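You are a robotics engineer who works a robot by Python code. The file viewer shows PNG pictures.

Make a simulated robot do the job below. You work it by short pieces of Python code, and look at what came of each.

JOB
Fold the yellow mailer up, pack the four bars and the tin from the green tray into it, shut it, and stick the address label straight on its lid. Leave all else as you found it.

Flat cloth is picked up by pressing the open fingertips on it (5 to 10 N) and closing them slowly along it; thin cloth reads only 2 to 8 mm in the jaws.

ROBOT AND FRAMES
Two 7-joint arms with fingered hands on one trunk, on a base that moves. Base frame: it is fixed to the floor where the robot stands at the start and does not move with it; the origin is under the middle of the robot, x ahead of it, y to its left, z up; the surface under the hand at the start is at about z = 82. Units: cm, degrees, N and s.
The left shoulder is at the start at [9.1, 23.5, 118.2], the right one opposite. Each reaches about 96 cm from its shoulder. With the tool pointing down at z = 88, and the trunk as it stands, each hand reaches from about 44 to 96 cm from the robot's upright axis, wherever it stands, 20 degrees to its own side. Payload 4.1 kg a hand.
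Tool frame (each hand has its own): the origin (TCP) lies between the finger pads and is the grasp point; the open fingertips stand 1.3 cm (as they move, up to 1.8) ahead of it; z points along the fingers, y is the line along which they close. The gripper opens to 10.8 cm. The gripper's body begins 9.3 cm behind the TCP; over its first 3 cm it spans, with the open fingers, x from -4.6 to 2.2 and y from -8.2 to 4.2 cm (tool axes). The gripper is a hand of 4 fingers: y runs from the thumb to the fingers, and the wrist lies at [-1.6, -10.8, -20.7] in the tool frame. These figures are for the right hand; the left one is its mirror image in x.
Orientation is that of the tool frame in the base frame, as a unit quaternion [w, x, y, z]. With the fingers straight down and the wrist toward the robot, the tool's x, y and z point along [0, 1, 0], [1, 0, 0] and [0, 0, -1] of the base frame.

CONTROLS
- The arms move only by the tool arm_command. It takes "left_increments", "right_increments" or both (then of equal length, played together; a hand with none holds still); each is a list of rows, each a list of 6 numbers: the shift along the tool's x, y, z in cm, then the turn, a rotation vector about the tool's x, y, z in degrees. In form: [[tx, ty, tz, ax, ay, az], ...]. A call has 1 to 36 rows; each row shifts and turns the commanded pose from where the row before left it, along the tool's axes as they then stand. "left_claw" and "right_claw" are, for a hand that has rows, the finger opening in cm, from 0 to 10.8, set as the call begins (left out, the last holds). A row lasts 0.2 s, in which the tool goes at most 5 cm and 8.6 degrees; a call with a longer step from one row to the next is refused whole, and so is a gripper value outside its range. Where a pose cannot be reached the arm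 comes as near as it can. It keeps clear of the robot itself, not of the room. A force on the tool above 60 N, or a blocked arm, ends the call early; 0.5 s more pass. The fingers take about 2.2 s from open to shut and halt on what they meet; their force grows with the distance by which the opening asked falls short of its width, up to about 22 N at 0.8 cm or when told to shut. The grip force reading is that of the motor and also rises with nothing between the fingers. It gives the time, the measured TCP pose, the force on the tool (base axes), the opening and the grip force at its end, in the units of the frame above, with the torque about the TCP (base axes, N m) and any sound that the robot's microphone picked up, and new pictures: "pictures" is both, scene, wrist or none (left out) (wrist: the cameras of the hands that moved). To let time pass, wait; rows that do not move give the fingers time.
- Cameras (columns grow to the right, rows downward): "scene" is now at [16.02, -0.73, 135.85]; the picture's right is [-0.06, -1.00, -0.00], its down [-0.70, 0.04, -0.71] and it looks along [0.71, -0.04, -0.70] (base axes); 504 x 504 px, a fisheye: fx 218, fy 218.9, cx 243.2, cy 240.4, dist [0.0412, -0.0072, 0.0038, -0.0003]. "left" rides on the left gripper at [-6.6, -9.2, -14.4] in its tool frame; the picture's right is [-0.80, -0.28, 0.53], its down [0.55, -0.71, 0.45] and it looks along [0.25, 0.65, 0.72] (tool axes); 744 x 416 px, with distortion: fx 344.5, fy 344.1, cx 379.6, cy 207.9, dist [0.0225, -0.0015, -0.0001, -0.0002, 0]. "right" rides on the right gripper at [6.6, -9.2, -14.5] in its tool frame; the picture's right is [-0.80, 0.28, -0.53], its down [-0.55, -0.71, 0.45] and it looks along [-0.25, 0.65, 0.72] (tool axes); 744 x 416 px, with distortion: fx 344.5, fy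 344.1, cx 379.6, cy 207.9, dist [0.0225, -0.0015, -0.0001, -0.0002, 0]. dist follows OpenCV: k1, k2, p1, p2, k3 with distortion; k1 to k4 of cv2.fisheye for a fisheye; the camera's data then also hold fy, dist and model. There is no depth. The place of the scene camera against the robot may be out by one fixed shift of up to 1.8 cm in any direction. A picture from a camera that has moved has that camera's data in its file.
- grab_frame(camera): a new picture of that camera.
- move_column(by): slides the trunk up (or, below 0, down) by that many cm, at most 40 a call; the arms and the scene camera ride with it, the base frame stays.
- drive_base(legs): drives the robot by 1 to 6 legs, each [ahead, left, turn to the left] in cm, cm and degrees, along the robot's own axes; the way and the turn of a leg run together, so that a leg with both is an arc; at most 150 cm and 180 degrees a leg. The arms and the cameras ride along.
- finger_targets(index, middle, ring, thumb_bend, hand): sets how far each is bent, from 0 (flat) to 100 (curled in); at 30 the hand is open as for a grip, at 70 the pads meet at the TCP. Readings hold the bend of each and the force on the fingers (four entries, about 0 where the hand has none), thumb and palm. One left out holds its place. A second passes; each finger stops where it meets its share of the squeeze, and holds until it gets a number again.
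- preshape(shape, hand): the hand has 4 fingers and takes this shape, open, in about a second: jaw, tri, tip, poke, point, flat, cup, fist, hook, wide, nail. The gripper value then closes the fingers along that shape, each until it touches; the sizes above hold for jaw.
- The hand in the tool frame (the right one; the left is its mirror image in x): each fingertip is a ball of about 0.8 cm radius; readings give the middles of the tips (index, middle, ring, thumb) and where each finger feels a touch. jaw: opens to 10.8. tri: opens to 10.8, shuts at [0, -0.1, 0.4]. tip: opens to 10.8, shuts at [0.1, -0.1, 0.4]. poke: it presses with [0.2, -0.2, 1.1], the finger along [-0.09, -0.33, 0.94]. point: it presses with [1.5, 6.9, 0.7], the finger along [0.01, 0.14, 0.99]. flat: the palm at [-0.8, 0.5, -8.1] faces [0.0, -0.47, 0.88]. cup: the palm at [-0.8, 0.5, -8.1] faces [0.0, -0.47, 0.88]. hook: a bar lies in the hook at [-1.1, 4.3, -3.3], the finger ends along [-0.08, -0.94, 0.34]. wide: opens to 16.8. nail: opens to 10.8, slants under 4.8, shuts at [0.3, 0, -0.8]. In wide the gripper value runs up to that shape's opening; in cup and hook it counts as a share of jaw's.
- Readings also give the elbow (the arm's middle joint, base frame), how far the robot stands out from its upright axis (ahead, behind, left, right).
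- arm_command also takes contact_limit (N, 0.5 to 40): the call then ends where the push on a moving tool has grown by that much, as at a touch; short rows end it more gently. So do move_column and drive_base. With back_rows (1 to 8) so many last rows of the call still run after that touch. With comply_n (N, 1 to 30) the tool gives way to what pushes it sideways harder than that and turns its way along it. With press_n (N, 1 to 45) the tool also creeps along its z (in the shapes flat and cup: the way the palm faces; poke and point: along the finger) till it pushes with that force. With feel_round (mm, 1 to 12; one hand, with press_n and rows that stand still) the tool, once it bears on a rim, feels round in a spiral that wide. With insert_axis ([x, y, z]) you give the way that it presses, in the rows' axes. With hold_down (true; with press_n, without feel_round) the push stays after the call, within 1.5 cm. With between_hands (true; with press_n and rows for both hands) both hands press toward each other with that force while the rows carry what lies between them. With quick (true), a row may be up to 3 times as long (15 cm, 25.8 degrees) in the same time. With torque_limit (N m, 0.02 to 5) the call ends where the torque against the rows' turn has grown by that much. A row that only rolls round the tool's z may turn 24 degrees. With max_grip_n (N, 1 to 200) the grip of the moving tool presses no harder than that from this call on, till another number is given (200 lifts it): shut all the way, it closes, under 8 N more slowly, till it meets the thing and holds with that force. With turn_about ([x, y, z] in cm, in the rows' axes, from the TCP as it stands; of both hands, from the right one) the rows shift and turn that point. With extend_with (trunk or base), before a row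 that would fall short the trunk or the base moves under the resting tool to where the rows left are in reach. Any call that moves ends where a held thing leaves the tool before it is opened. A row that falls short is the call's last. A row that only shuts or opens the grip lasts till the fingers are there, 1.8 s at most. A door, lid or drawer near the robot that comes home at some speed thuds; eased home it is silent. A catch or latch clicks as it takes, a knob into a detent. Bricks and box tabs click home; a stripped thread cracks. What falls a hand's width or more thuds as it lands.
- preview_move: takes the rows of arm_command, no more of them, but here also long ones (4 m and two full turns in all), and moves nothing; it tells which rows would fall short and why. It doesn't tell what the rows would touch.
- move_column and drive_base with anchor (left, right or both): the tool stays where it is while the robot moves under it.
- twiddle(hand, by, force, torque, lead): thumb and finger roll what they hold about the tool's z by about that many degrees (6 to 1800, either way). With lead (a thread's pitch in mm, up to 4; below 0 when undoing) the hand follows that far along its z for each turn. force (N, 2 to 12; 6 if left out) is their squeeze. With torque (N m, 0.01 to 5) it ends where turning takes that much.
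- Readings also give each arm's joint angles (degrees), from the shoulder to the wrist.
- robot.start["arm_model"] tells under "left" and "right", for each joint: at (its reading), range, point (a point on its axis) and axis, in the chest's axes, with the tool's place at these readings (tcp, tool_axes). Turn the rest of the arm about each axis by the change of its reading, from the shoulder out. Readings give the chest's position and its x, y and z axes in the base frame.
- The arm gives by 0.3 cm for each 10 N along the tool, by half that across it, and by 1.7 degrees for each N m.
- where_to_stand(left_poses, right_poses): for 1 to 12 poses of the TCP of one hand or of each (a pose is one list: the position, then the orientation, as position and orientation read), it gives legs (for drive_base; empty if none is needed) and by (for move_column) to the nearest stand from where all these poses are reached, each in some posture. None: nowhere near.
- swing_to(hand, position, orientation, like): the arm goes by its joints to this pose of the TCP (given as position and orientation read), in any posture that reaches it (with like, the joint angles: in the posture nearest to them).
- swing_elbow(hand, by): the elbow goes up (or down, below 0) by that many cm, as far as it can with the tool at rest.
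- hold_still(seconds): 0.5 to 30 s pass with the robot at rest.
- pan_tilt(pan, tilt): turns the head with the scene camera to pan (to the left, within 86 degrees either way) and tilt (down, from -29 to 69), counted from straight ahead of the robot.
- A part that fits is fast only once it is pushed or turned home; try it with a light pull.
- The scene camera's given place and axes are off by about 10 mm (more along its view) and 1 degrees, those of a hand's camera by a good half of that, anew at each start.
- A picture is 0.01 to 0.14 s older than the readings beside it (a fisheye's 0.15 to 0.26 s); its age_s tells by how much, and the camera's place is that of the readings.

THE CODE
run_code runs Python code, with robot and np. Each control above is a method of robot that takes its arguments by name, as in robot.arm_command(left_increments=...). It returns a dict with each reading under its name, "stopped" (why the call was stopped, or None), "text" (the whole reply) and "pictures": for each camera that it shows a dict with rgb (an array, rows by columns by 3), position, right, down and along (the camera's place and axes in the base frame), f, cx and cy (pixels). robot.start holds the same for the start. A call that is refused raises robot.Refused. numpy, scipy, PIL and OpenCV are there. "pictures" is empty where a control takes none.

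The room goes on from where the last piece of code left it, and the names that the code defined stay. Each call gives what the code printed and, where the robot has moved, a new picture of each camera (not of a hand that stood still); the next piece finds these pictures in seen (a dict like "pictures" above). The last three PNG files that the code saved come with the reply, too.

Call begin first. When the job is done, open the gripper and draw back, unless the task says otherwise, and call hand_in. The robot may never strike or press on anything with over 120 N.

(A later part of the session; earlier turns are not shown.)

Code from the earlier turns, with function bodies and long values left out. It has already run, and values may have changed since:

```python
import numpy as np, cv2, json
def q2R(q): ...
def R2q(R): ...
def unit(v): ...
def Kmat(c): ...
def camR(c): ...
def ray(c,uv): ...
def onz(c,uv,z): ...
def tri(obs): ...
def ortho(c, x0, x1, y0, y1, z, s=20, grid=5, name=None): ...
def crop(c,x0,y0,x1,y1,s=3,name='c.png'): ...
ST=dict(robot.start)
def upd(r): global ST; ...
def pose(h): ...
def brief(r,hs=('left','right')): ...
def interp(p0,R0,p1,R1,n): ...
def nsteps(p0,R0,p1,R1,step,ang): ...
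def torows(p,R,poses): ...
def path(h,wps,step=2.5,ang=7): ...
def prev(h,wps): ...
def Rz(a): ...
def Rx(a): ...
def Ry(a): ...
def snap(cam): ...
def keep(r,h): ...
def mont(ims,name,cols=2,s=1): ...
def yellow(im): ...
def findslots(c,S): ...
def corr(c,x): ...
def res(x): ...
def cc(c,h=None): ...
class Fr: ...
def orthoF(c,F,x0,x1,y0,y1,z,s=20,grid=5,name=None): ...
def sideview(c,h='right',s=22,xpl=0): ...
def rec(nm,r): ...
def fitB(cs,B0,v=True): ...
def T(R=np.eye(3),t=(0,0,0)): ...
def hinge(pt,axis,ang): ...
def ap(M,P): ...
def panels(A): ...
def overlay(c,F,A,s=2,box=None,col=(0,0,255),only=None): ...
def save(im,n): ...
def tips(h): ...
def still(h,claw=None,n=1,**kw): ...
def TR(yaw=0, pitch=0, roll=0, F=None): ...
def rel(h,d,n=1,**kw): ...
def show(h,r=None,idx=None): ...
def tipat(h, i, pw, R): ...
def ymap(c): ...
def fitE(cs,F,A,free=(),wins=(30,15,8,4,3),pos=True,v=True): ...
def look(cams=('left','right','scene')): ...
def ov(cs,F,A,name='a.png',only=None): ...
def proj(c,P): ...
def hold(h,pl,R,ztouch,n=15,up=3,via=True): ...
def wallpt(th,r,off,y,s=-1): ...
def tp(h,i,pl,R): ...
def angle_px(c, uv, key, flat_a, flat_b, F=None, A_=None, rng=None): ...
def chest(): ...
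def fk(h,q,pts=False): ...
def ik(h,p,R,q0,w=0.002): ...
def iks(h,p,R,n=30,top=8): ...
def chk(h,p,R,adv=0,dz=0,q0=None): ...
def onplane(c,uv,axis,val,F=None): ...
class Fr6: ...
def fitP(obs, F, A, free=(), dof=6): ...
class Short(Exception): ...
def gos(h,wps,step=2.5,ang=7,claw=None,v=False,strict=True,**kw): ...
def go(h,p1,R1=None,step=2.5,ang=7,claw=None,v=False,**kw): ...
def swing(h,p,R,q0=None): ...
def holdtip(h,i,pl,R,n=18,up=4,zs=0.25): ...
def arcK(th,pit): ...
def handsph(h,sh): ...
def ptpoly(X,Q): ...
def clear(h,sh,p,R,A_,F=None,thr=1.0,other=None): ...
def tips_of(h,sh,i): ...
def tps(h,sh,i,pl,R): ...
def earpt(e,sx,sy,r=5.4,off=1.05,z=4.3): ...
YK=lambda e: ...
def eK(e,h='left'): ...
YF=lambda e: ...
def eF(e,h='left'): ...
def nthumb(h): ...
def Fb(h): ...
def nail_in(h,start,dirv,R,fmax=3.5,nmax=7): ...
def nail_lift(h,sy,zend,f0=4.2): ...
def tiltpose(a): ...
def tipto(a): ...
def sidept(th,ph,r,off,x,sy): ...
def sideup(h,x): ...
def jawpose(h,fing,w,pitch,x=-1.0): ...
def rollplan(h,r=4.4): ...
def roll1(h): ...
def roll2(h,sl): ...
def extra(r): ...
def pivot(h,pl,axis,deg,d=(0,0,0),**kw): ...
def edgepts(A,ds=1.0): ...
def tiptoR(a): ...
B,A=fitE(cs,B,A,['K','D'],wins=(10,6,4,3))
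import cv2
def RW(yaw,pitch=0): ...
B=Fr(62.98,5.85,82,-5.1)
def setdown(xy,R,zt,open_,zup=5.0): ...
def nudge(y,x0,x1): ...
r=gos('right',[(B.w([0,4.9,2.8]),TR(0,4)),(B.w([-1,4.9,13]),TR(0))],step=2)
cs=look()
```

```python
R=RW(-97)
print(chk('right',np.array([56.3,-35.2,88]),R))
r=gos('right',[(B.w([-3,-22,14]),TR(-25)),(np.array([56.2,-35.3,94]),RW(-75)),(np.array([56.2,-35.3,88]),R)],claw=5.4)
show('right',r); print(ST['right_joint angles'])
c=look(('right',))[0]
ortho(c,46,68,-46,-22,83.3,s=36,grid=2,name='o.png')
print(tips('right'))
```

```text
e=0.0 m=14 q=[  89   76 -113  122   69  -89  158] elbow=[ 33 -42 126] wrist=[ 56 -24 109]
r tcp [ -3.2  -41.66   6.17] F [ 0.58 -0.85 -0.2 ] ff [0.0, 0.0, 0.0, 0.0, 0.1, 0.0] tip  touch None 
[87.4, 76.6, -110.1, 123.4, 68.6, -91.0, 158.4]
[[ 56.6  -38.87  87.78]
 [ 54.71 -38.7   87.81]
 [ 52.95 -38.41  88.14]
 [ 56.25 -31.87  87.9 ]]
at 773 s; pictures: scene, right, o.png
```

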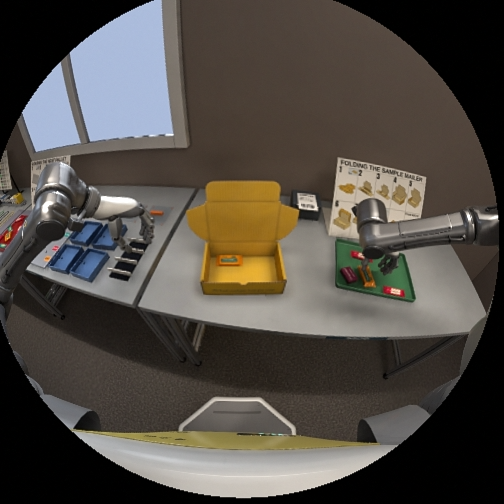

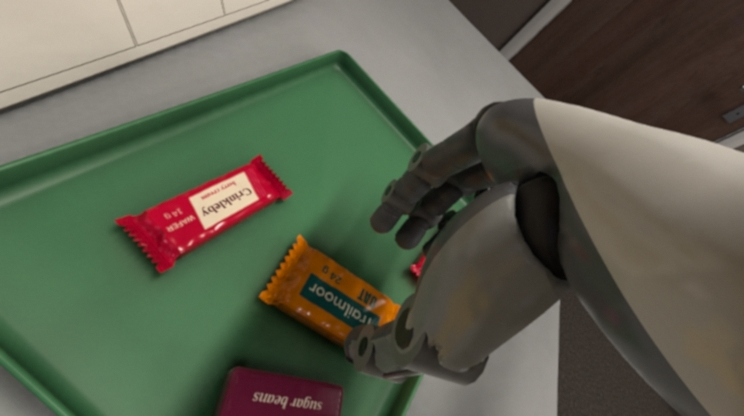

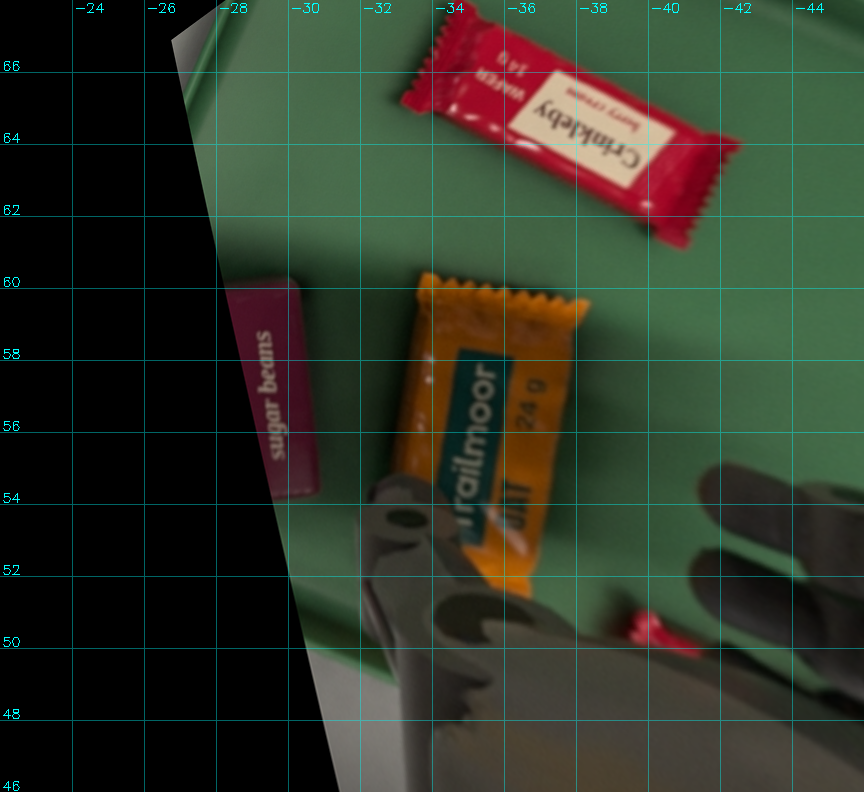

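```python
def pick(xy,R,z=83.72,grip=6):
    r=go('right',np.array([*xy,z+1.9]),R,step=1,contact_limit=2)
    print('a',r['stopped'])
    r=go('right',np.array([*xy,z]),R,step=0.25,contact_limit=1.5)
    print('b',r['stopped']); show('right',r)
    if pose('right')[0][2]>z+0.45:
        print('stopped high'); return False
    r=still('right',claw=0,n=1,max_grip_n=grip)
    r=still('right',n=4)
    print(ST['right_opening'],ST['right_finger forces'])
    r=rel('right',[0,0,4],5)
    show('right',r); print(ST['right_opening'],r['stopped'])
    return True
pick((56.1,-35.35),RW(-97))
```

```text
a None
b None
r tcp [ -3.18 -41.56   1.78] F [-0.27  0.78  0.5 ] ff [0.0, 0.4, 0.0, 0.1, 0.1, 0.1] tip  touch [None, [-4.71, -44.89, 0.48], None, None] 
3.89 [2.4, 1.5, 1.0, 0.0, 4.9, 0.0]
r tcp [ -3.26 -41.6    5.74] F [ 0.31 -0.07 -0.9 ] ff [2.2, 1.9, 0.8, 0.0, 4.8, 0.0] tip  touch [[-2.43, -43.63, 5.35], [-4.26, -43.41, 5.32], [-6.14, -43.32, 5.5], [-3.36, -39.49, 5.44]] 
3.74 None
at 780 s; pictures: scene, right
```

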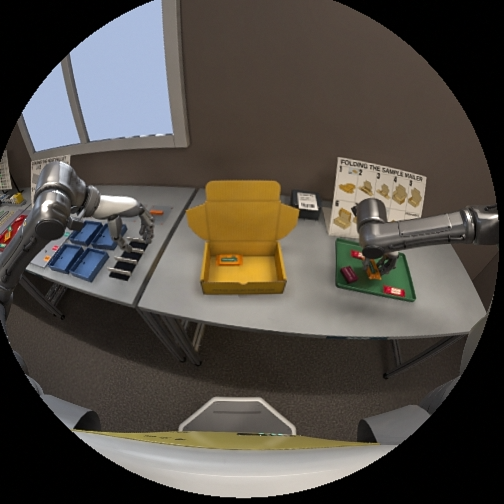

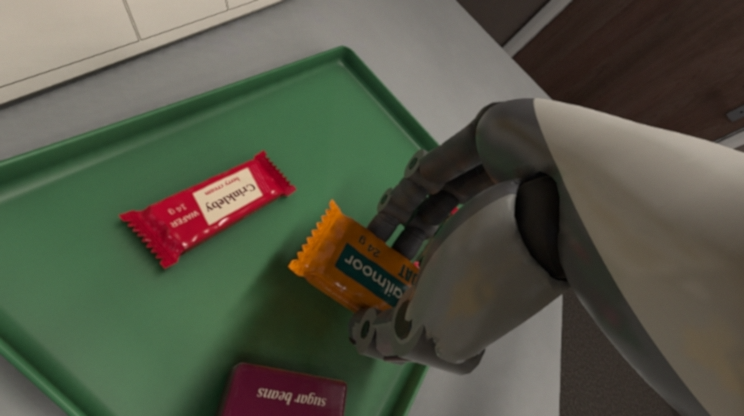

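```python
p0=pose('right')[0]
r=gos('right',[(np.array([p0[0],p0[1],95]),RW(-85)),(B.w([-3,-22,13]),TR(-30)),(B.w([-0.5,-4.5,12]),TR(0))],step=2.5)
print(ST['right_opening'],r['stopped'],ST['right_joint angles'])
cs=look()
B2,A2=fitE(cs,B,A,['F','K','D'])
B=B2
r=setdown((0.8,-4.5),TR(0,5),1.8,4.8)
cs=look(); mont([orthoF(cs[1],B,-9,9,-12,12,1.0,s=30,grid=2)],'o.png',1)
```

```text
3.78 None [97.3, 51.2, -105.3, 133.8, 44.8, -72.9, 115.2]
Fr(63.13,5.81,82.00,-5.06) {'F': np.float64(255.5), 'K': np.float64(88.7), 'D': np.float64(-4.4)} n [133, 61, 190] med 0.28
a None
b stopped in row 6 (right hand): the force on the tool changed by as much as was asked; the commanded pose now lies on the row's line, as far along as the tool got
r tcp [ 0.76 -4.56  1.85] F [-0.93 -0.89 -1.  ] ff [2.2, 1.9, 0.8, 0.0, 4.9, 0.0] tip  touch [[2.8, -3.7, 1.6], [2.66, -5.48, 1.69], [2.55, -7.33, 1.83], [-1.23, -4.71, 1.39]] stopped in row 6 (right hand): the force on the tool changed by as much as was asked; the commanded pose now lies on the row's line, as far along as the tool got
c None
r tcp [ 0.46 -4.42  4.99] F [ 0.14 -0.49  0.6 ] ff [0.0, 0.0, 0.0, 0.0, 0.1, 0.0] tip  touch None
at 794 s; pictures: scene, right, o.png
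```

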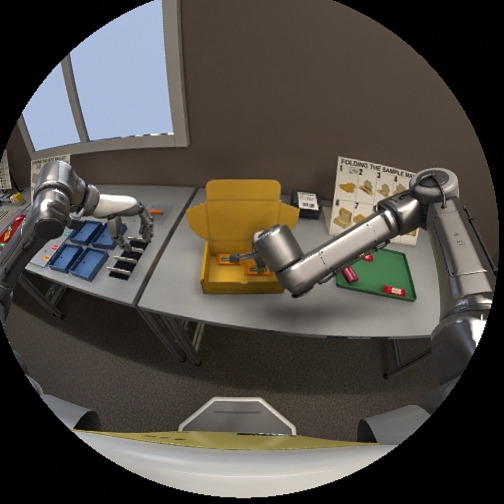

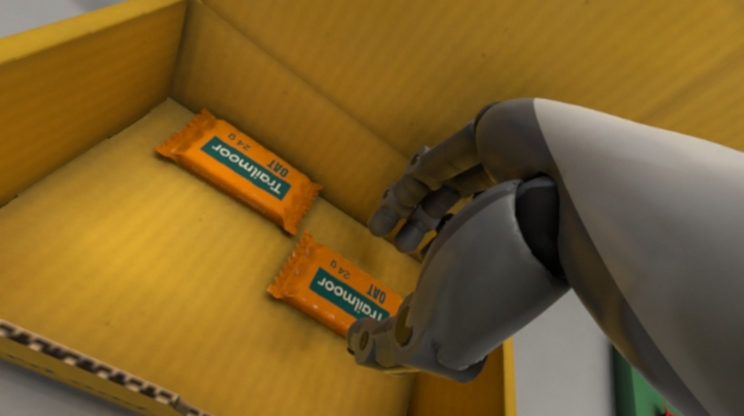

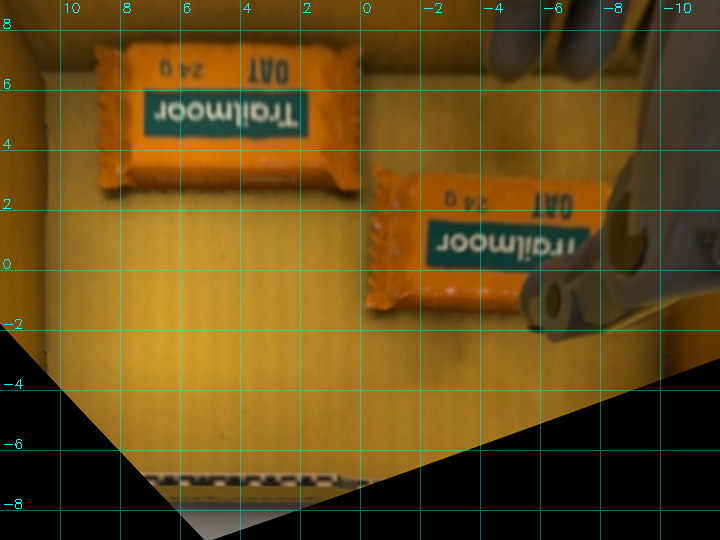

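```python
def nudge(y,xe,x1):
    # xe: near edge of the thing
    R=TR(0,-3)
    r=still('right',claw=0.3,n=1)
    x0=max(xe-2.1,-3.4)
    r=go('right',B.w([x0,y,5]),R,step=1.5,contact_limit=3)
    r=go('right',B.w([x0,y,2.4]),R,step=0.5,contact_limit=1.5)
    print('b',r['stopped']); show('right',r)
    r=gos('right',[(B.w([x0+1.3,y,2.05]),TR(0,3)),(B.w([x1,y,1.9]),TR(0,8))],step=0.4,contact_limit=2.0)
    print('c',r['stopped']); show('right',r)
    r=gos('right',[(B.w([min(x1-1,0),y,2.8]),TR(0,4)),(B.w([-1,y,13]),TR(0))],step=2)
    return r
r=nudge(-3.9,-1.25,0.8)
cs=look(); mont([orthoF(cs[1],B,-9,9,-12,12,1.0,s=30,grid=2)],'o.png',1)
R=RW(-28)
r=gos('right',[(B.w([-3,-22,14]),TR(-15)),(np.array([62,-37,95]),R),(np.array([64.5,-37.7,88]),R)],claw=4.8)
show('right',r); print(ST['right_joint angles'])
c=look(('right',))[0]
ortho(c,54,74,-48,-26,83.2,s=36,grid=2,name='o2.png')
print(tips('right'))
```

```text
b None
r tcp [-3.25 -3.73  2.29] F [ 0.06  0.41 -0.8 ] ff [0.0, 0.0, 0.1, 0.0, 0.1, 0.0] tip  touch None 
c stopped in row 4 (right hand): the force on the tool changed by as much as was asked; the commanded pose now lies on the row's line, as far along as the tool got
r tcp [-2.44 -3.84  2.22] F [-0.35 -0.63  0.4 ] ff [0.0, 0.3, 0.0, 0.0, 0.0, 0.0] tip  touch None stopped in row 4 (right hand): the force on the tool changed by as much as was asked; the commanded pose now lies on the row's line, as far along as the tool got
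r tcp [  5.62 -43.23   6.13] F [-0.36 -0.43 -0.2 ] ff [0.0, 0.0, 0.0, 0.0, 0.0, 0.0] tip  touch None 
[81.7, 85.2, -112.0, 113.9, 37.9, -45.6, 98.5]
[[ 68.09 -38.5   87.69]
 [ 67.34 -40.15  87.73]
 [ 66.55 -41.56  88.18]
 [ 61.95 -36.5   87.86]]
at 809 s; pictures: scene, right, o.png, o2.png
```

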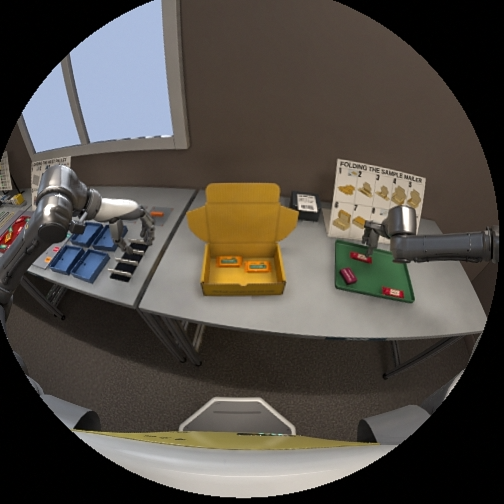

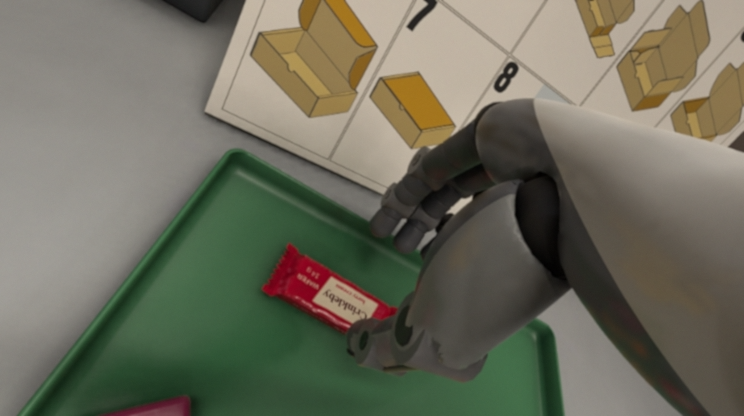

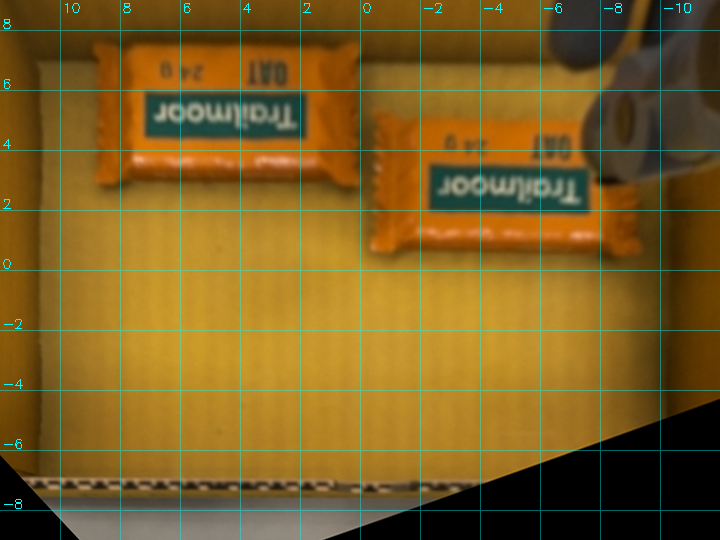

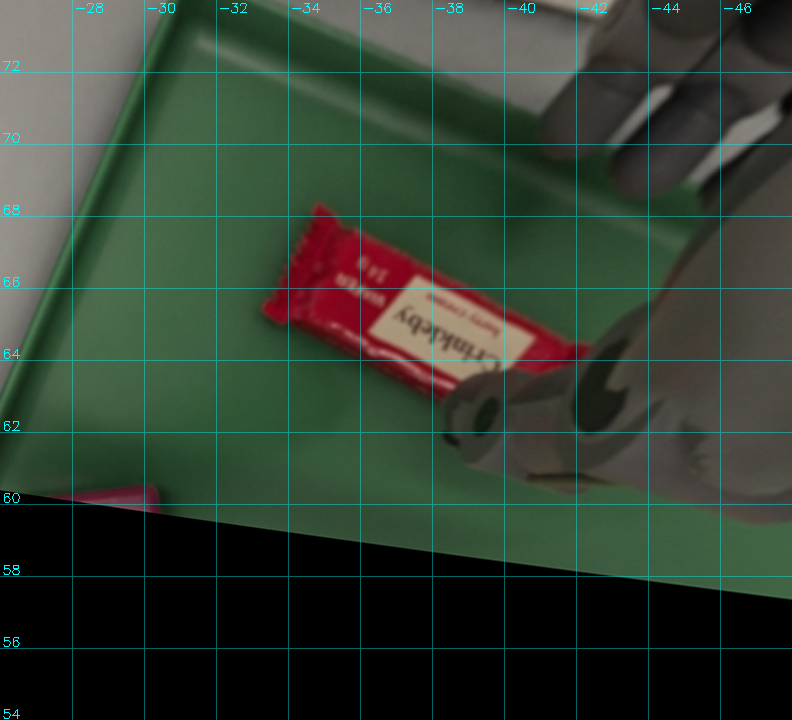

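```python
pick((64.75,-37.6),RW(-28),z=83.68,grip=5)
```

```text
a None
b None
r tcp [  5.41 -42.99   1.74] F [0.43 0.84 0.7 ] ff [0.0, 0.1, 0.0, 0.0, 0.0, 0.1] tip  touch None 
2.35 [1.9, 2.3, 1.1, 0.1, 5.6, 0.0]
r tcp [  5.41 -42.84   5.79] F [-0.83  0.33 -0.7 ] ff [2.1, 2.3, 0.7, 0.1, 5.0, 0.0] tip  touch [[7.0, -42.55, 5.39], [6.18, -44.16, 5.26], [5.34, -45.77, 5.48], [3.92, -42.34, 5.41]] 
2.32 None
at 816 s; pictures: scene, right
```

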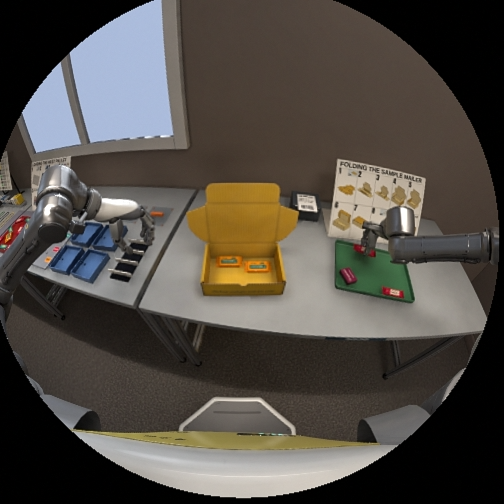

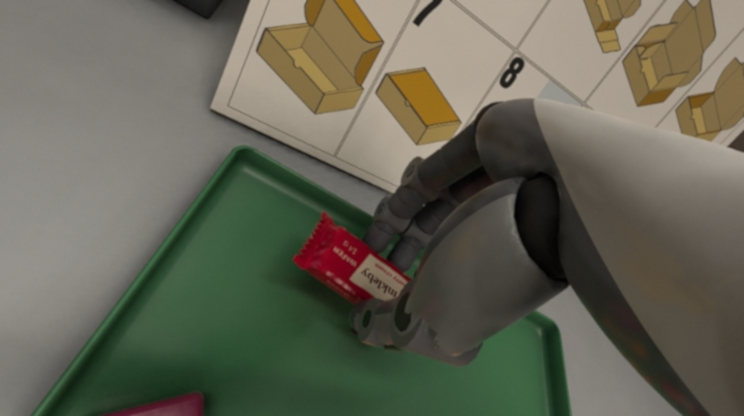

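```python
p0=pose('right')[0]
r=gos('right',[(np.array([p0[0]-2,p0[1],95]),RW(-28)),(B.w([-3,-22,13]),TR(-10)),(B.w([-1.8,-4.1,11]),TR(0,-2))],step=2.5)
print(ST['right_opening'],r['stopped'],ST['right_joint angles'])
r=go('right',B.w([-2.0,-4.1,2.3]),TR(0,-2),step=0.5,contact_limit=2.5)
print('b',r['stopped']); show('right',r)
r=gos('right',[(B.w([-1.2,-4.1,2.05]),TR(0,1)),(B.w([-0.2,-4.1,1.95]),TR(0,4))],step=0.3,contact_limit=3)
print('c',r['stopped']); show('right',r)
cs=look(); mont([orthoF(cs[1],B,-9,9,-12,12,1.0,s=30,grid=2)],'o.png',1)
```

```text
2.43 None [95.0, 50.3, -104.3, 134.1, 45.1, -73.4, 114.9]
b None
r tcp [-2.16 -4.16  2.33] F [-0.36  0.67  0.5 ] ff [1.8, 4.4, 0.6, 0.0, 5.6, 0.0] tip  touch [[-0.91, -3.26, 1.9], [-0.6, -5.1, 1.77], [-1.1, -6.88, 1.77], [-3.83, -4.42, 2.07]] 
c None
r tcp [ 0.03 -4.05  2.09] F [-0.04 -0.71  0.2 ] ff [1.7, 3.1, 0.6, 0.0, 5.1, 0.0] tip  touch [[1.35, -3.19, 1.75], [1.28, -5.02, 1.81], [1.09, -6.72, 1.66], [-1.71, -4.19, 1.55]]
at 828 s; pictures: scene, right, o.png
```

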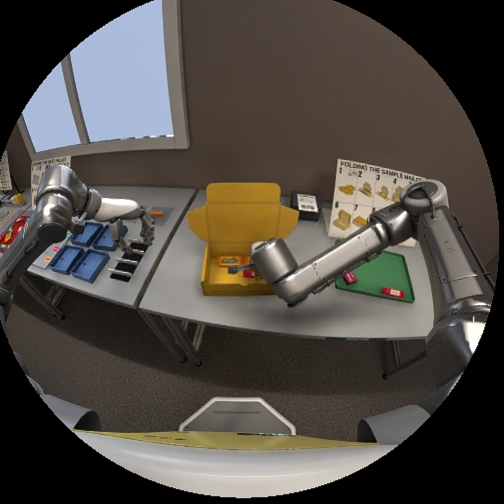

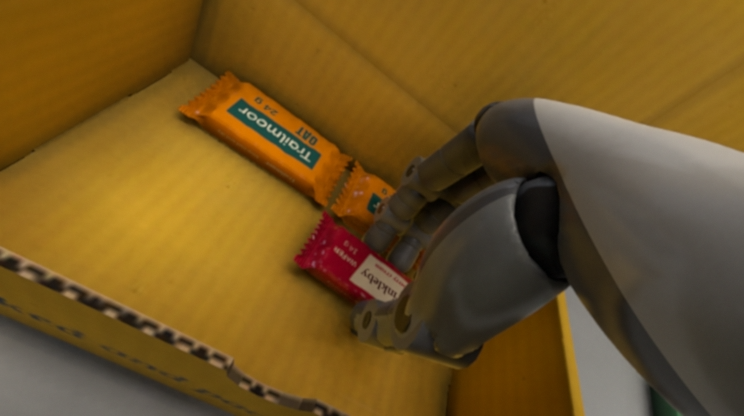

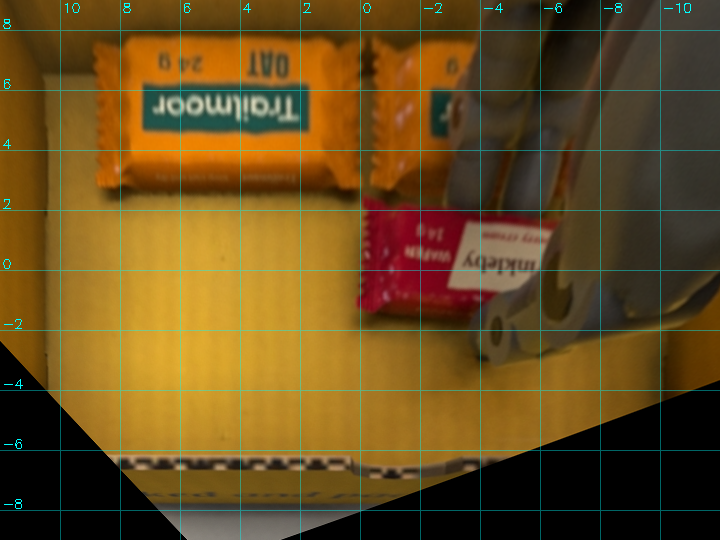

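```python
r=go('right',B.w([-0.45,-4.15,1.8]),TR(0,2),step=0.25)
r=still('right',claw=3.2,n=2)
r=go('right',B.w([-0.6,-4.15,5]),TR(0,2),step=1)
r=still('right',claw=0.3,n=1)
r=gos('right',[(B.w([-3.4,-3.7,5]),TR(0,-3)),(B.w([-3.4,-3.7,2.3]),TR(0,-3)),(B.w([-3.0,-3.7,1.9]),TR(0,0)),(B.w([-1.8,-3.7,1.85]),TR(0,5))],step=0.5,contact_limit=3)
print(r['stopped']); show('right',r)
r=gos('right',[(B.w([-2.3,-3.7,2.8]),TR(0,2)),(B.w([-1,-3.7,13]),TR(0))],step=2)
cs=look(); mont([orthoF(cs[1],B,-9,9,-12,12,1.0,s=30,grid=2)],'o.png',1)
for yaw in (-24,-35,156): print(yaw, chk('right',np.array([48,-43,83.7]),RW(yaw)),'|',chk('right',np.array([48,-43,92]),RW(yaw)))
```

```text
stopped in row 14 (right hand): the force on the tool changed by as much as was asked; the commanded pose now lies on the row's line, as far along as the tool got
r tcp [-3.47 -3.68  2.53] F [0.69 0.16 1.2 ] ff [0.1, 1.4, 0.0, 0.0, 0.0, 0.1] tip  touch [None, [-1.98, -5.08, 1.6], None, None] stopped in row 14 (right hand): the force on the tool changed by as much as was asked; the commanded pose now lies on the row's line, as far along as the tool got
-24 e=0.0 m=21 q=[  70  104 -120  123   10  -33  108] elbow=[ 13 -47 127] wrist=[ 37 -40 104] | e=0.0 m=13 q=[  81  113 -116  131   33  -38   86] elbow=[  8 -46 129] wrist=[ 37 -40 113]
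-35 e=0.0 m=18 q=[  71  103 -120  126   14  -43  115] elbow=[ 14 -47 126] wrist=[ 38 -38 104] | e=0.0 m=11 q=[  81  111 -116  133   32  -48   97] elbow=[  9 -47 129] wrist=[ 38 -38 113]
156 e=0.0 m=0 q=[  93   71 -147   71  -36   80    1] elbow=[ 34 -41 127] wrist=[ 59 -46 104] | e=0.0 m=0 q=[ 103   76 -147   74  -40   88    5] elbow=[ 31 -41 131] wrist=[ 59 -46 113]
at 838 s; pictures: scene, right, o.png
```

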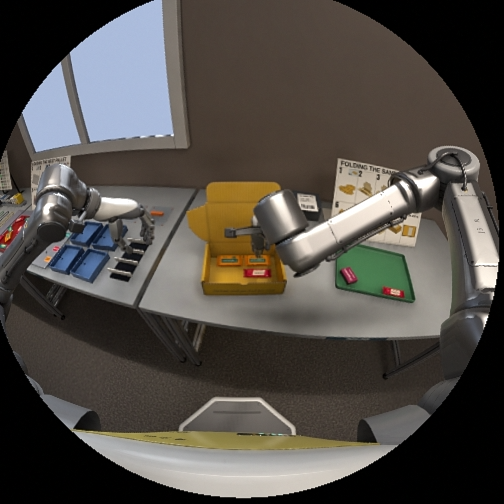

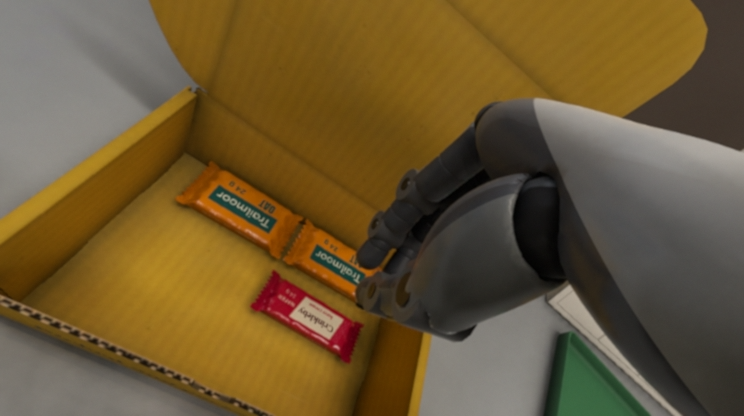

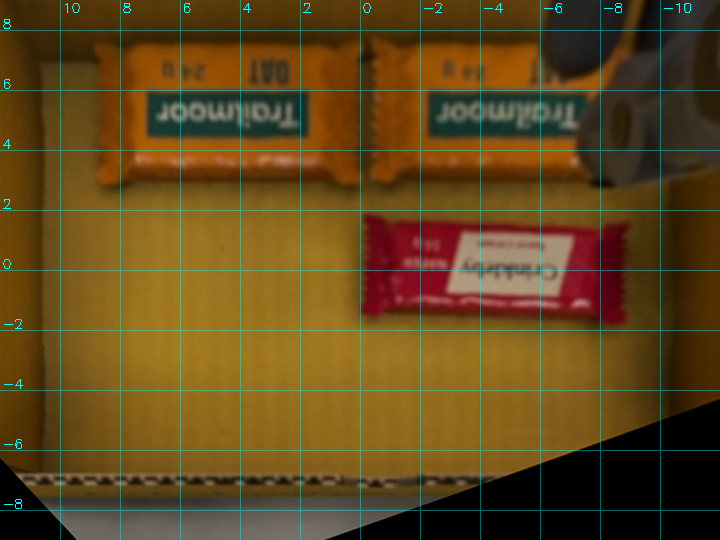

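```python
R=RW(-24)
r=gos('right',[(B.w([-3,-22,14]),TR(-15)),(np.array([51,-46,92]),R),(np.array([49.5,-48,88]),R)],claw=4.4)
show('right',r); print(ST['right_joint angles'])
c=look(('right',))[0]
cA=c
ortho(c,40,58,-54,-32,83.0,s=40,grid=2,name='o2.png')
save(cv2.resize(c['rgb'],None,fx=2,fy=2,interpolation=cv2.INTER_CUBIC),'r.png')
print(tips('right'),c['position'])
```

```text
r tcp [ -9.03 -54.87   5.99] F [-0.71  0.14 -0.5 ] ff [0.0, 0.0, 0.1, 0.0, 0.0, 0.0] tip  touch None 
[71.1, 108.9, -112.6, 120.8, 29.1, -29.0, 88.4]
[[ 52.43 -48.42  87.59]
 [ 51.61 -50.01  87.48]
 [ 51.07 -51.73  87.85]
 [ 46.49 -47.09  87.72]] [ 43.49 -38.69 102.32]
at 844 s; pictures: scene, right, o2.png, r.png
```

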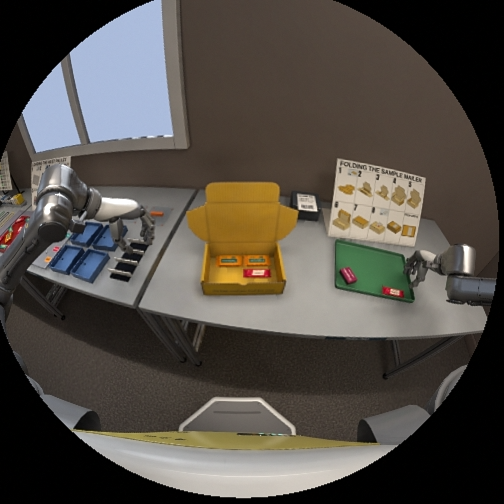

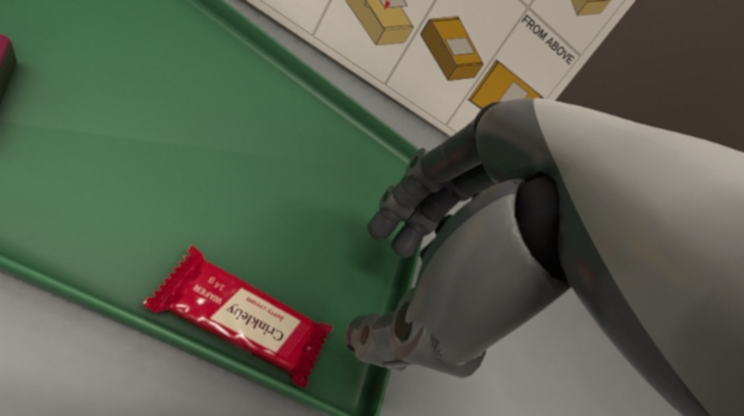

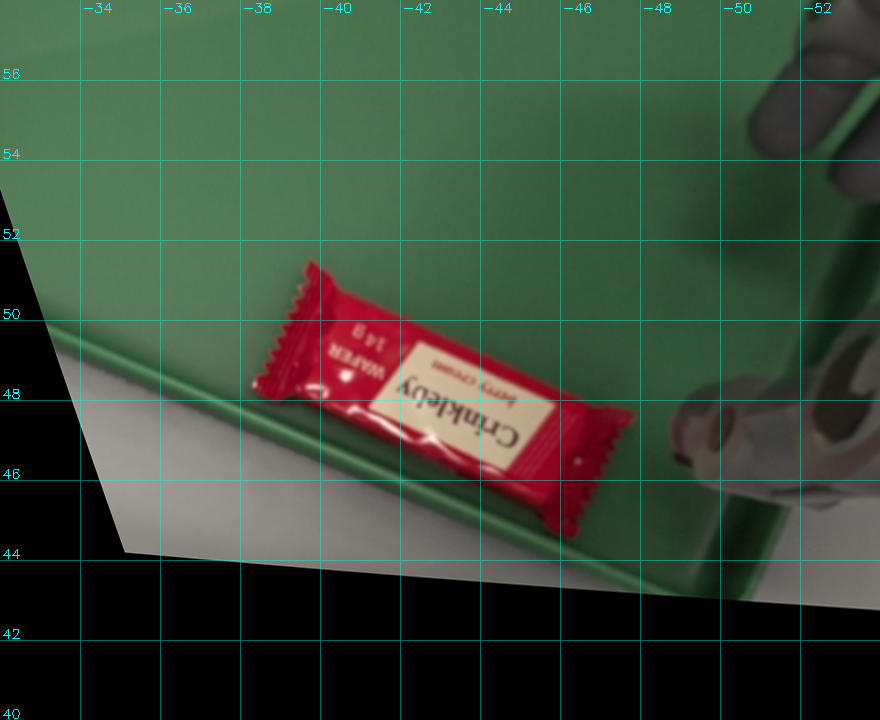

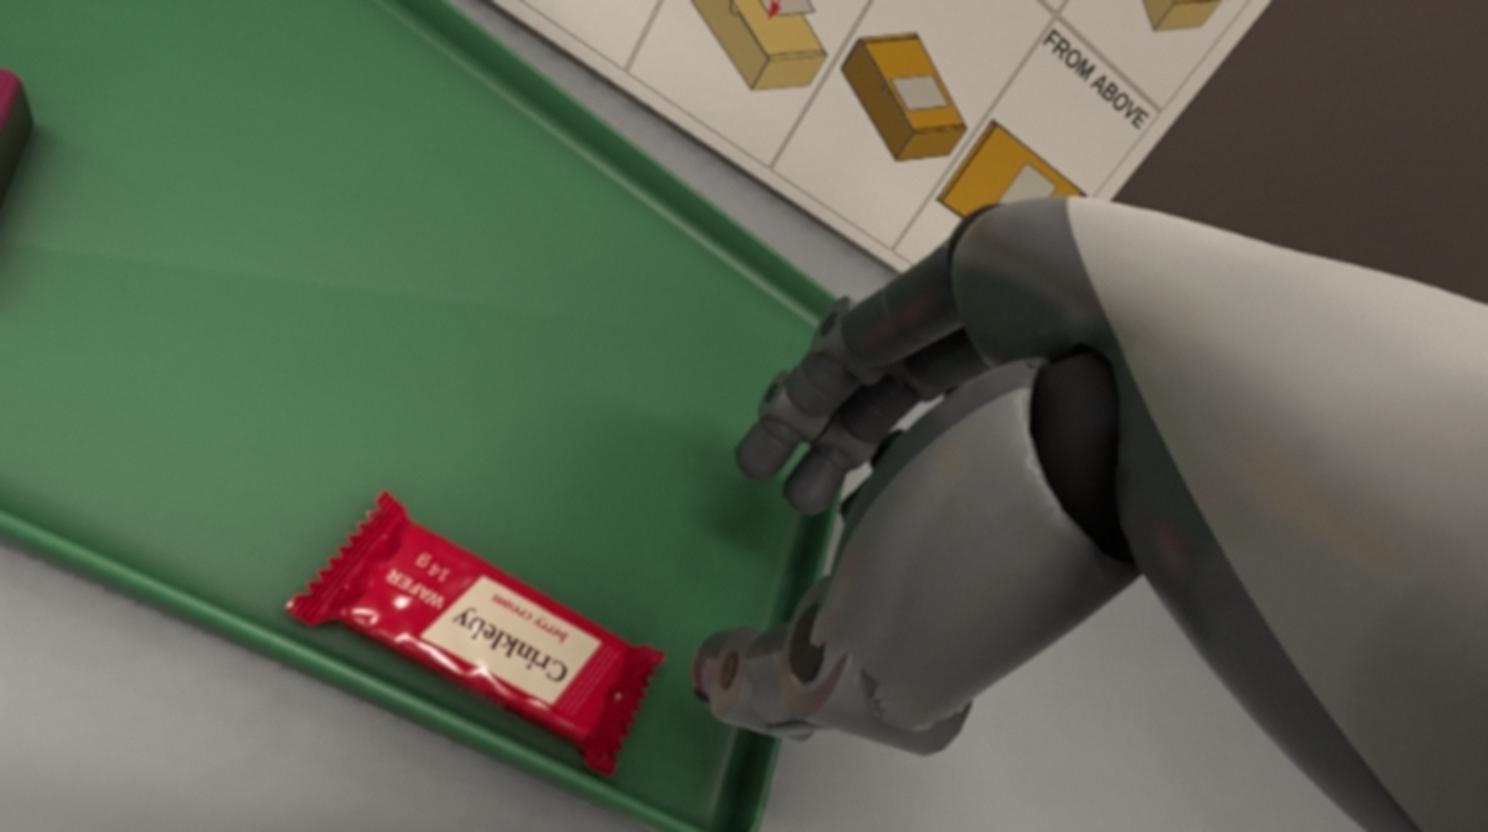

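```python
R=RW(-24); u=np.array([np.cos(np.radians(-24)),np.sin(np.radians(-24)),0]); cen=np.array([48.0,-43.05,0])
r=still('right',claw=6,n=2)
p,Rm=pose('right'); tl=Rm.T@(tips('right')[3]-p); print(tl)
tgt=cen-1.4*u+np.array([0,0,86.0])
r=go('right',tgt-R@tl,R,step=1.5)
print(tips('right')[3],tgt)
e=tgt-tips('right')[3]; e[2]=0
tgt[2]=83.2
r=go('right',tgt-R@tl+e,R,step=0.2,contact_limit=1.5)
print(r['stopped']); show('right',r); print(tips('right'),ST['right_touch'] if 'right_touch' in r else None)
c=look(('right',))[0]
save(cv2.resize(c['rgb'],None,fx=2,fy=2,interpolation=cv2.INTER_CUBIC),'r.png')
```

```text
[-0.39 -3.71  0.37]
[ 47.   -42.38  86.04] [ 46.72 -42.48  86.  ]
stopped in row 11 (right hand): the force on the tool changed by as much as was asked; the commanded pose now lies on the row's line, as far along as the tool got
r tcp [ -8.51 -50.44   2.73] F [ 0.62 -0.15  0.6 ] ff [0.0, 0.0, 0.1, 0.0, 0.6, 0.1] tip  touch [None, None, None, [-12.64, -49.09, 1.95]] stopped in row 11 (right hand): the force on the tool changed by as much as was asked; the commanded pose now lies on the row's line, as far along as the tool got
[[ 54.   -44.39  84.29]
 [ 53.27 -46.01  84.17]
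 [ 52.53 -47.7   84.66]
 [ 46.6  -42.42  84.45]] [None, None, None, [-0.07, -4.34, 0.78]]
at 849 s; pictures: scene, right, r.png
```

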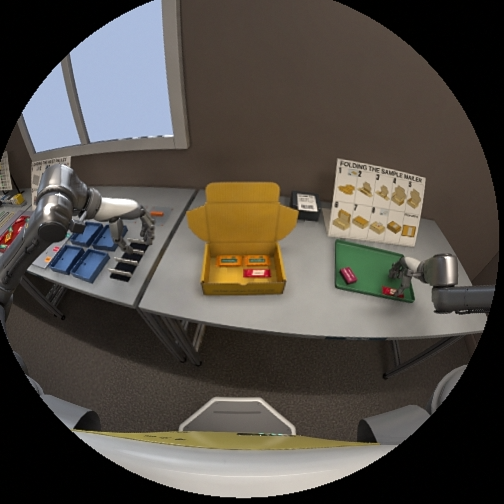

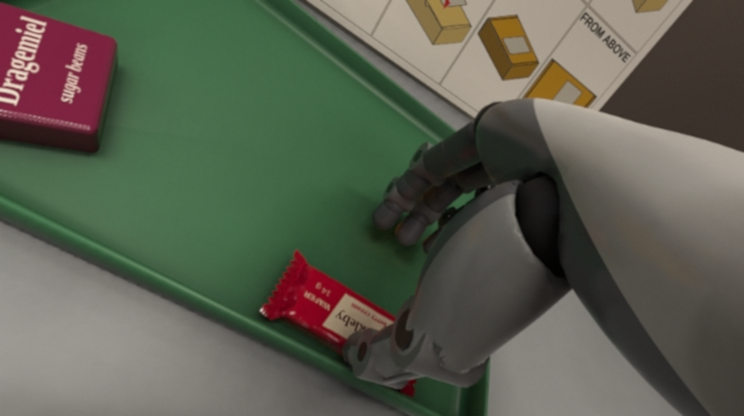

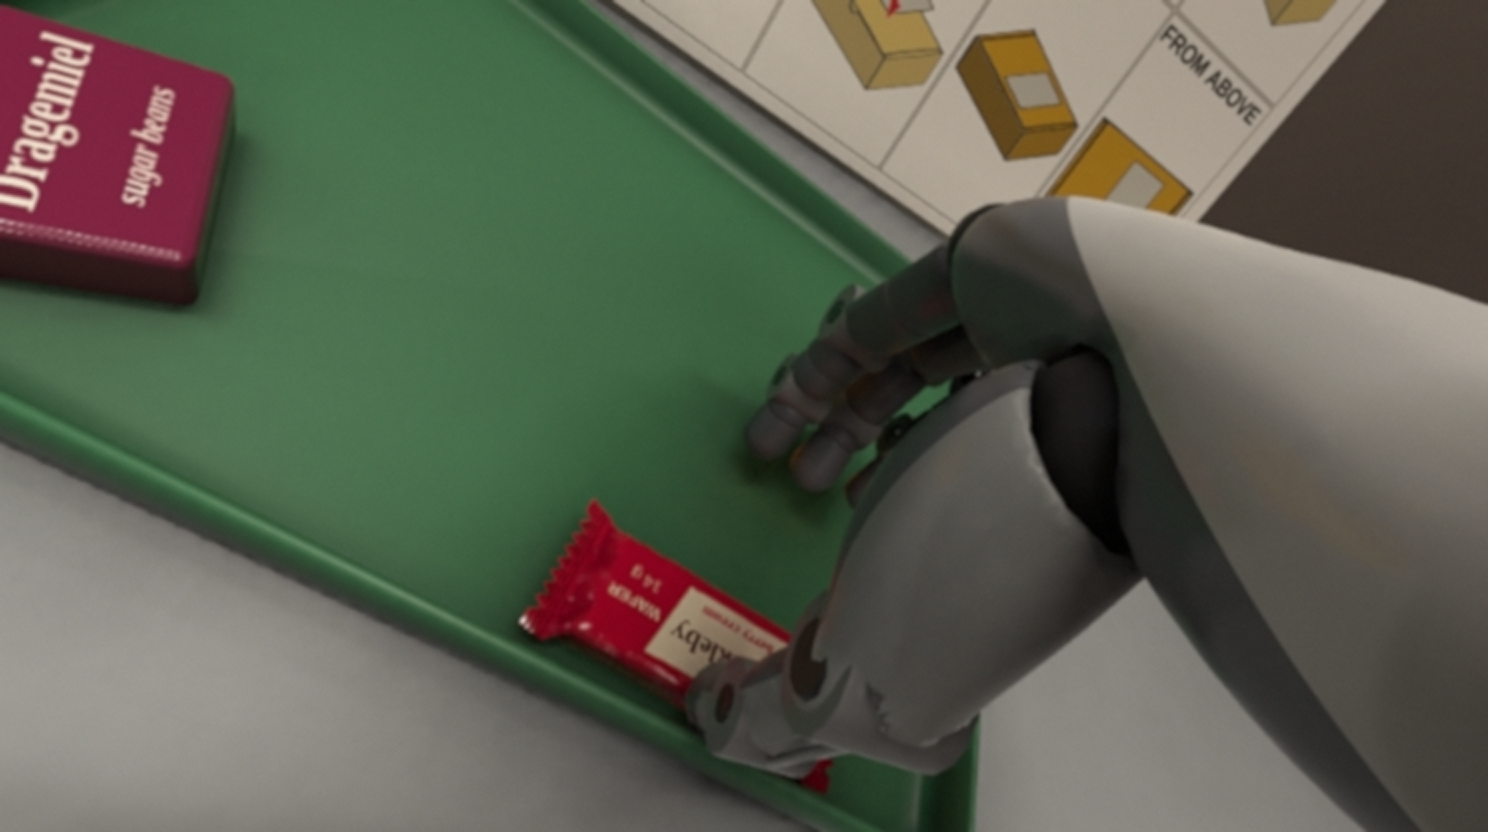

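```python
p=pose('right')[0]
r=go('right',p+0.22*u,R,step=0.2)
r=go('right',p+0.25*u+np.array([0,0,-1.0]),R,step=0.15,contact_limit=1.5)
print(r['stopped']); print(Fb('right'),tips('right')[3],r.get('right_touch'),r['right_finger forces'])
p=pose('right')[0]
r=go('right',p+1.0*u+np.array([0,0,-0.12]),R,step=0.2)
print(r['stopped']); print(Fb('right'),tips('right')[3],r.get('right_touch'),r['right_finger forces'])
```

```text
stopped in row 3 (right hand): the force on the tool changed by as much as was asked; the commanded pose now lies on the row's line, as far along as the tool got
[-0.59  0.95  1.9 ] [ 46.64 -42.68  84.32] [None, None, None, [-0.46, -3.8, 1.03]] [0.0, 0.1, 0.0, 0.1, 1.7, 0.0]
None
[-0.5  -0.04  2.4 ] [ 47.54 -43.    84.38] [None, None, None, [-0.43, -3.83, 1.02]] [0.1, 0.1, 0.0, 0.1, 2.9, 0.0]
at 852 s; pictures: scene, right
```

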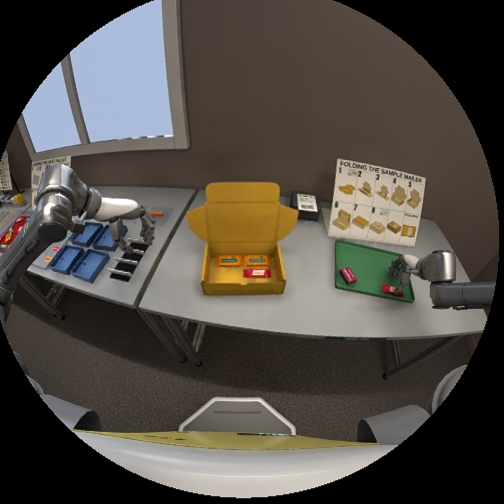

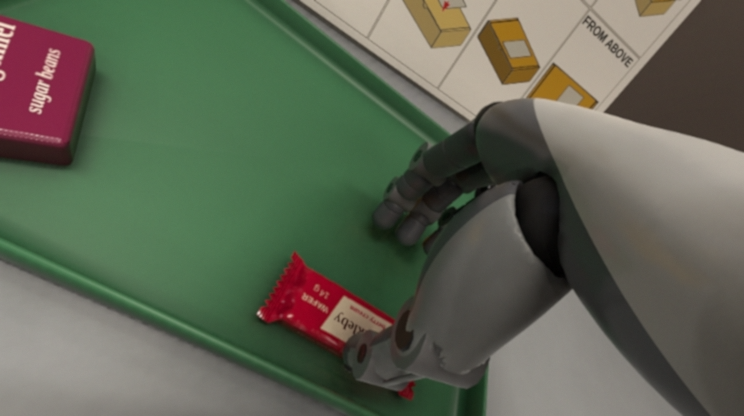

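```python
p=pose('right')[0]
r=go('right',p+2.5*u+np.array([0,0,-0.05]),R,step=0.3)
print(r['stopped']); print(Fb('right'),tips('right')[3],r.get('right_touch'),r['right_finger forces'])
p=pose('right')[0]
r=go('right',p+np.array([0,0,3.5]),R,step=1,)
r=go('right',np.array([51.3,-44.2,88]),R,claw=4.6)
c=look(('right',))[0]
ortho(c,42,62,-54,-32,83.2,s=40,grid=2,name='o2.png')
```

```text
None
[-1.76  0.55  3.6 ] [ 49.77 -44.19  84.35] [None, None, None, [-0.41, -3.81, 1.02]] [0.0, 0.0, 0.1, 0.1, 3.0, 0.0]
at 857 s; pictures: scene, right, o2.png
```

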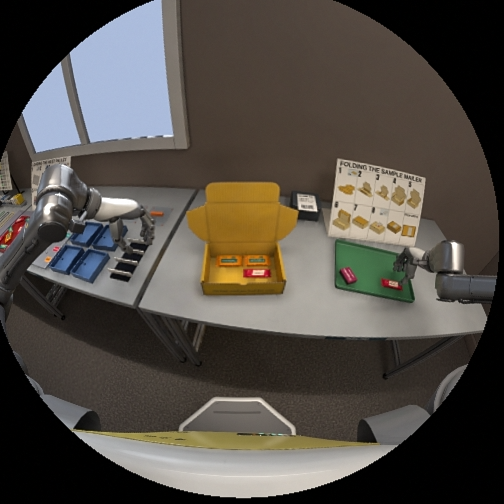

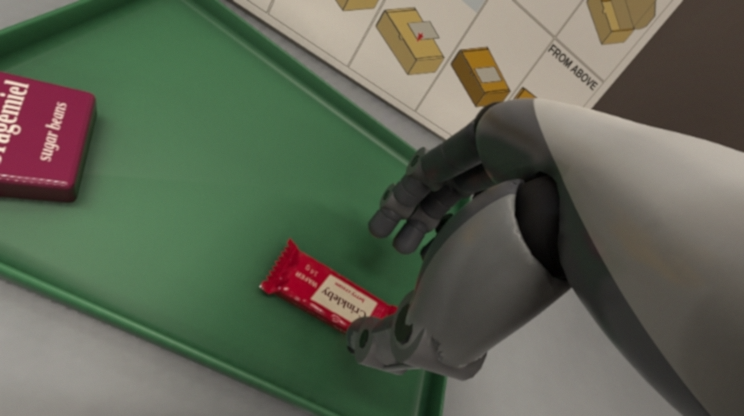

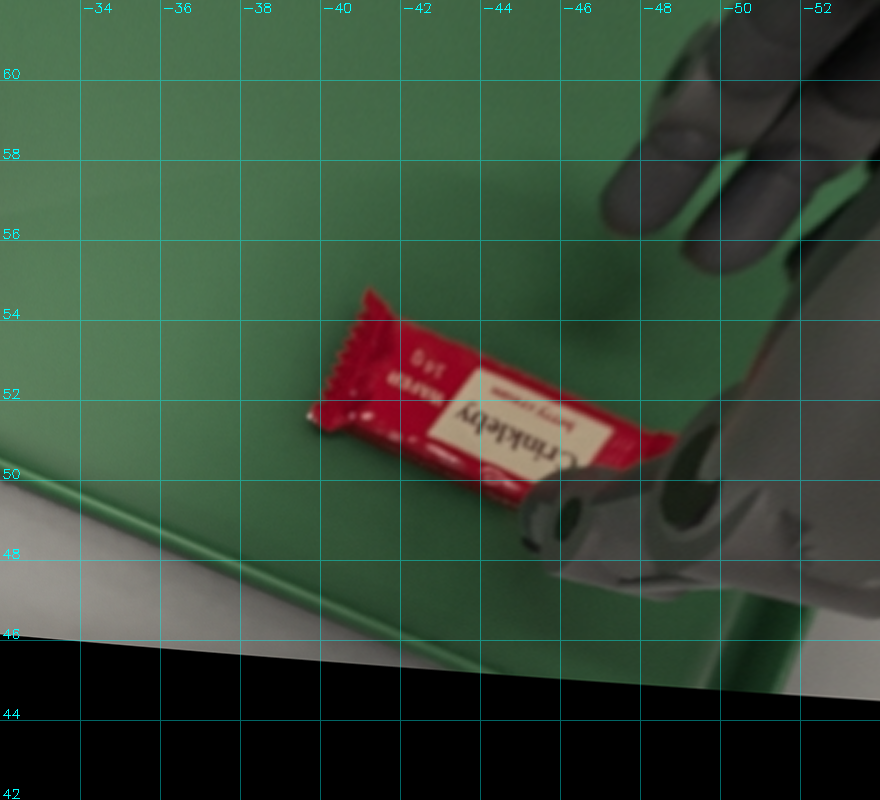

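```python
ok=pick((51.4,-44.25),RW(-24),z=83.68,grip=5)
for pit,x,z in [(-8,-3.0,3.0),(-12,-3.2,3.1),(-5,-2.8,2.9),(0,-2.6,2.7)]:
    print(pit,x,clear('right','jaw0',B.w([x,-4,z]),TR(0,pit),A,thr=2.5),'||',clear('right','jaw5',B.w([x,-4,z]),TR(0,pit),A,thr=2.5))
```

```text
a None
b None
r tcp [ -7.25 -50.86   1.61] F [-0.03  0.3   0.4 ] ff [0.1, 0.0, 0.1, 0.1, 0.0, 0.0] tip  touch None 
2.47 [4.6, 1.6, 0.8, 0.1, 5.7, 0.1]
r tcp [ -7.26 -50.81   5.53] F [-0.2  -0.02 -0.7 ] ff [2.8, 1.5, 0.8, 0.0, 5.3, 0.0] tip  touch [[-5.74, -50.36, 5.18], [-6.39, -52.06, 5.16], [-6.98, -53.76, 5.17], [-8.83, -50.55, 5.19]] 
2.46 None
-8 -3.0 floor:i3 1.3,m3 1.5,r3 1.7 | F:t1 1.7,t2 1.8,t3 2.4 | table:i3 1.7 || floor:i3 0.9,m3 1.0,r3 1.4 | F:t3 -0.2,t2 -0.2,t1 1.1 | table:i3 1.3
-12 -3.2 floor:i3 1.4,m3 1.5,r3 1.8 | F:t2 2.0,t1 2.0,t3 2.4 | table:i3 1.8 || floor:i3 0.8,m3 0.9,r3 1.3 | F:t3 -0.2,t2 -0.2,t1 1.5 | table:i3 1.2
-5 -2.8 floor:i3 1.3,m3 1.4,t3 1.6 | F:t1 1.5,t2 1.7 | table:i3 1.6 || floor:i3 1.0,m3 1.1,r3 1.5 | F:t3 -0.2,t2 -0.2,t1 0.7 | table:i3 1.4
0 -2.6 floor:i3 1.1,m3 1.2,t3 1.3 | F:t1 1.1,t2 1.3 | table:i3 1.4 || floor:i3 1.1,m3 1.1,t3 1.3 | F:t2 -0.2,t3 -0.2,t1 0.1 | table:i3 1.4
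at 864 s; pictures: scene, right
```

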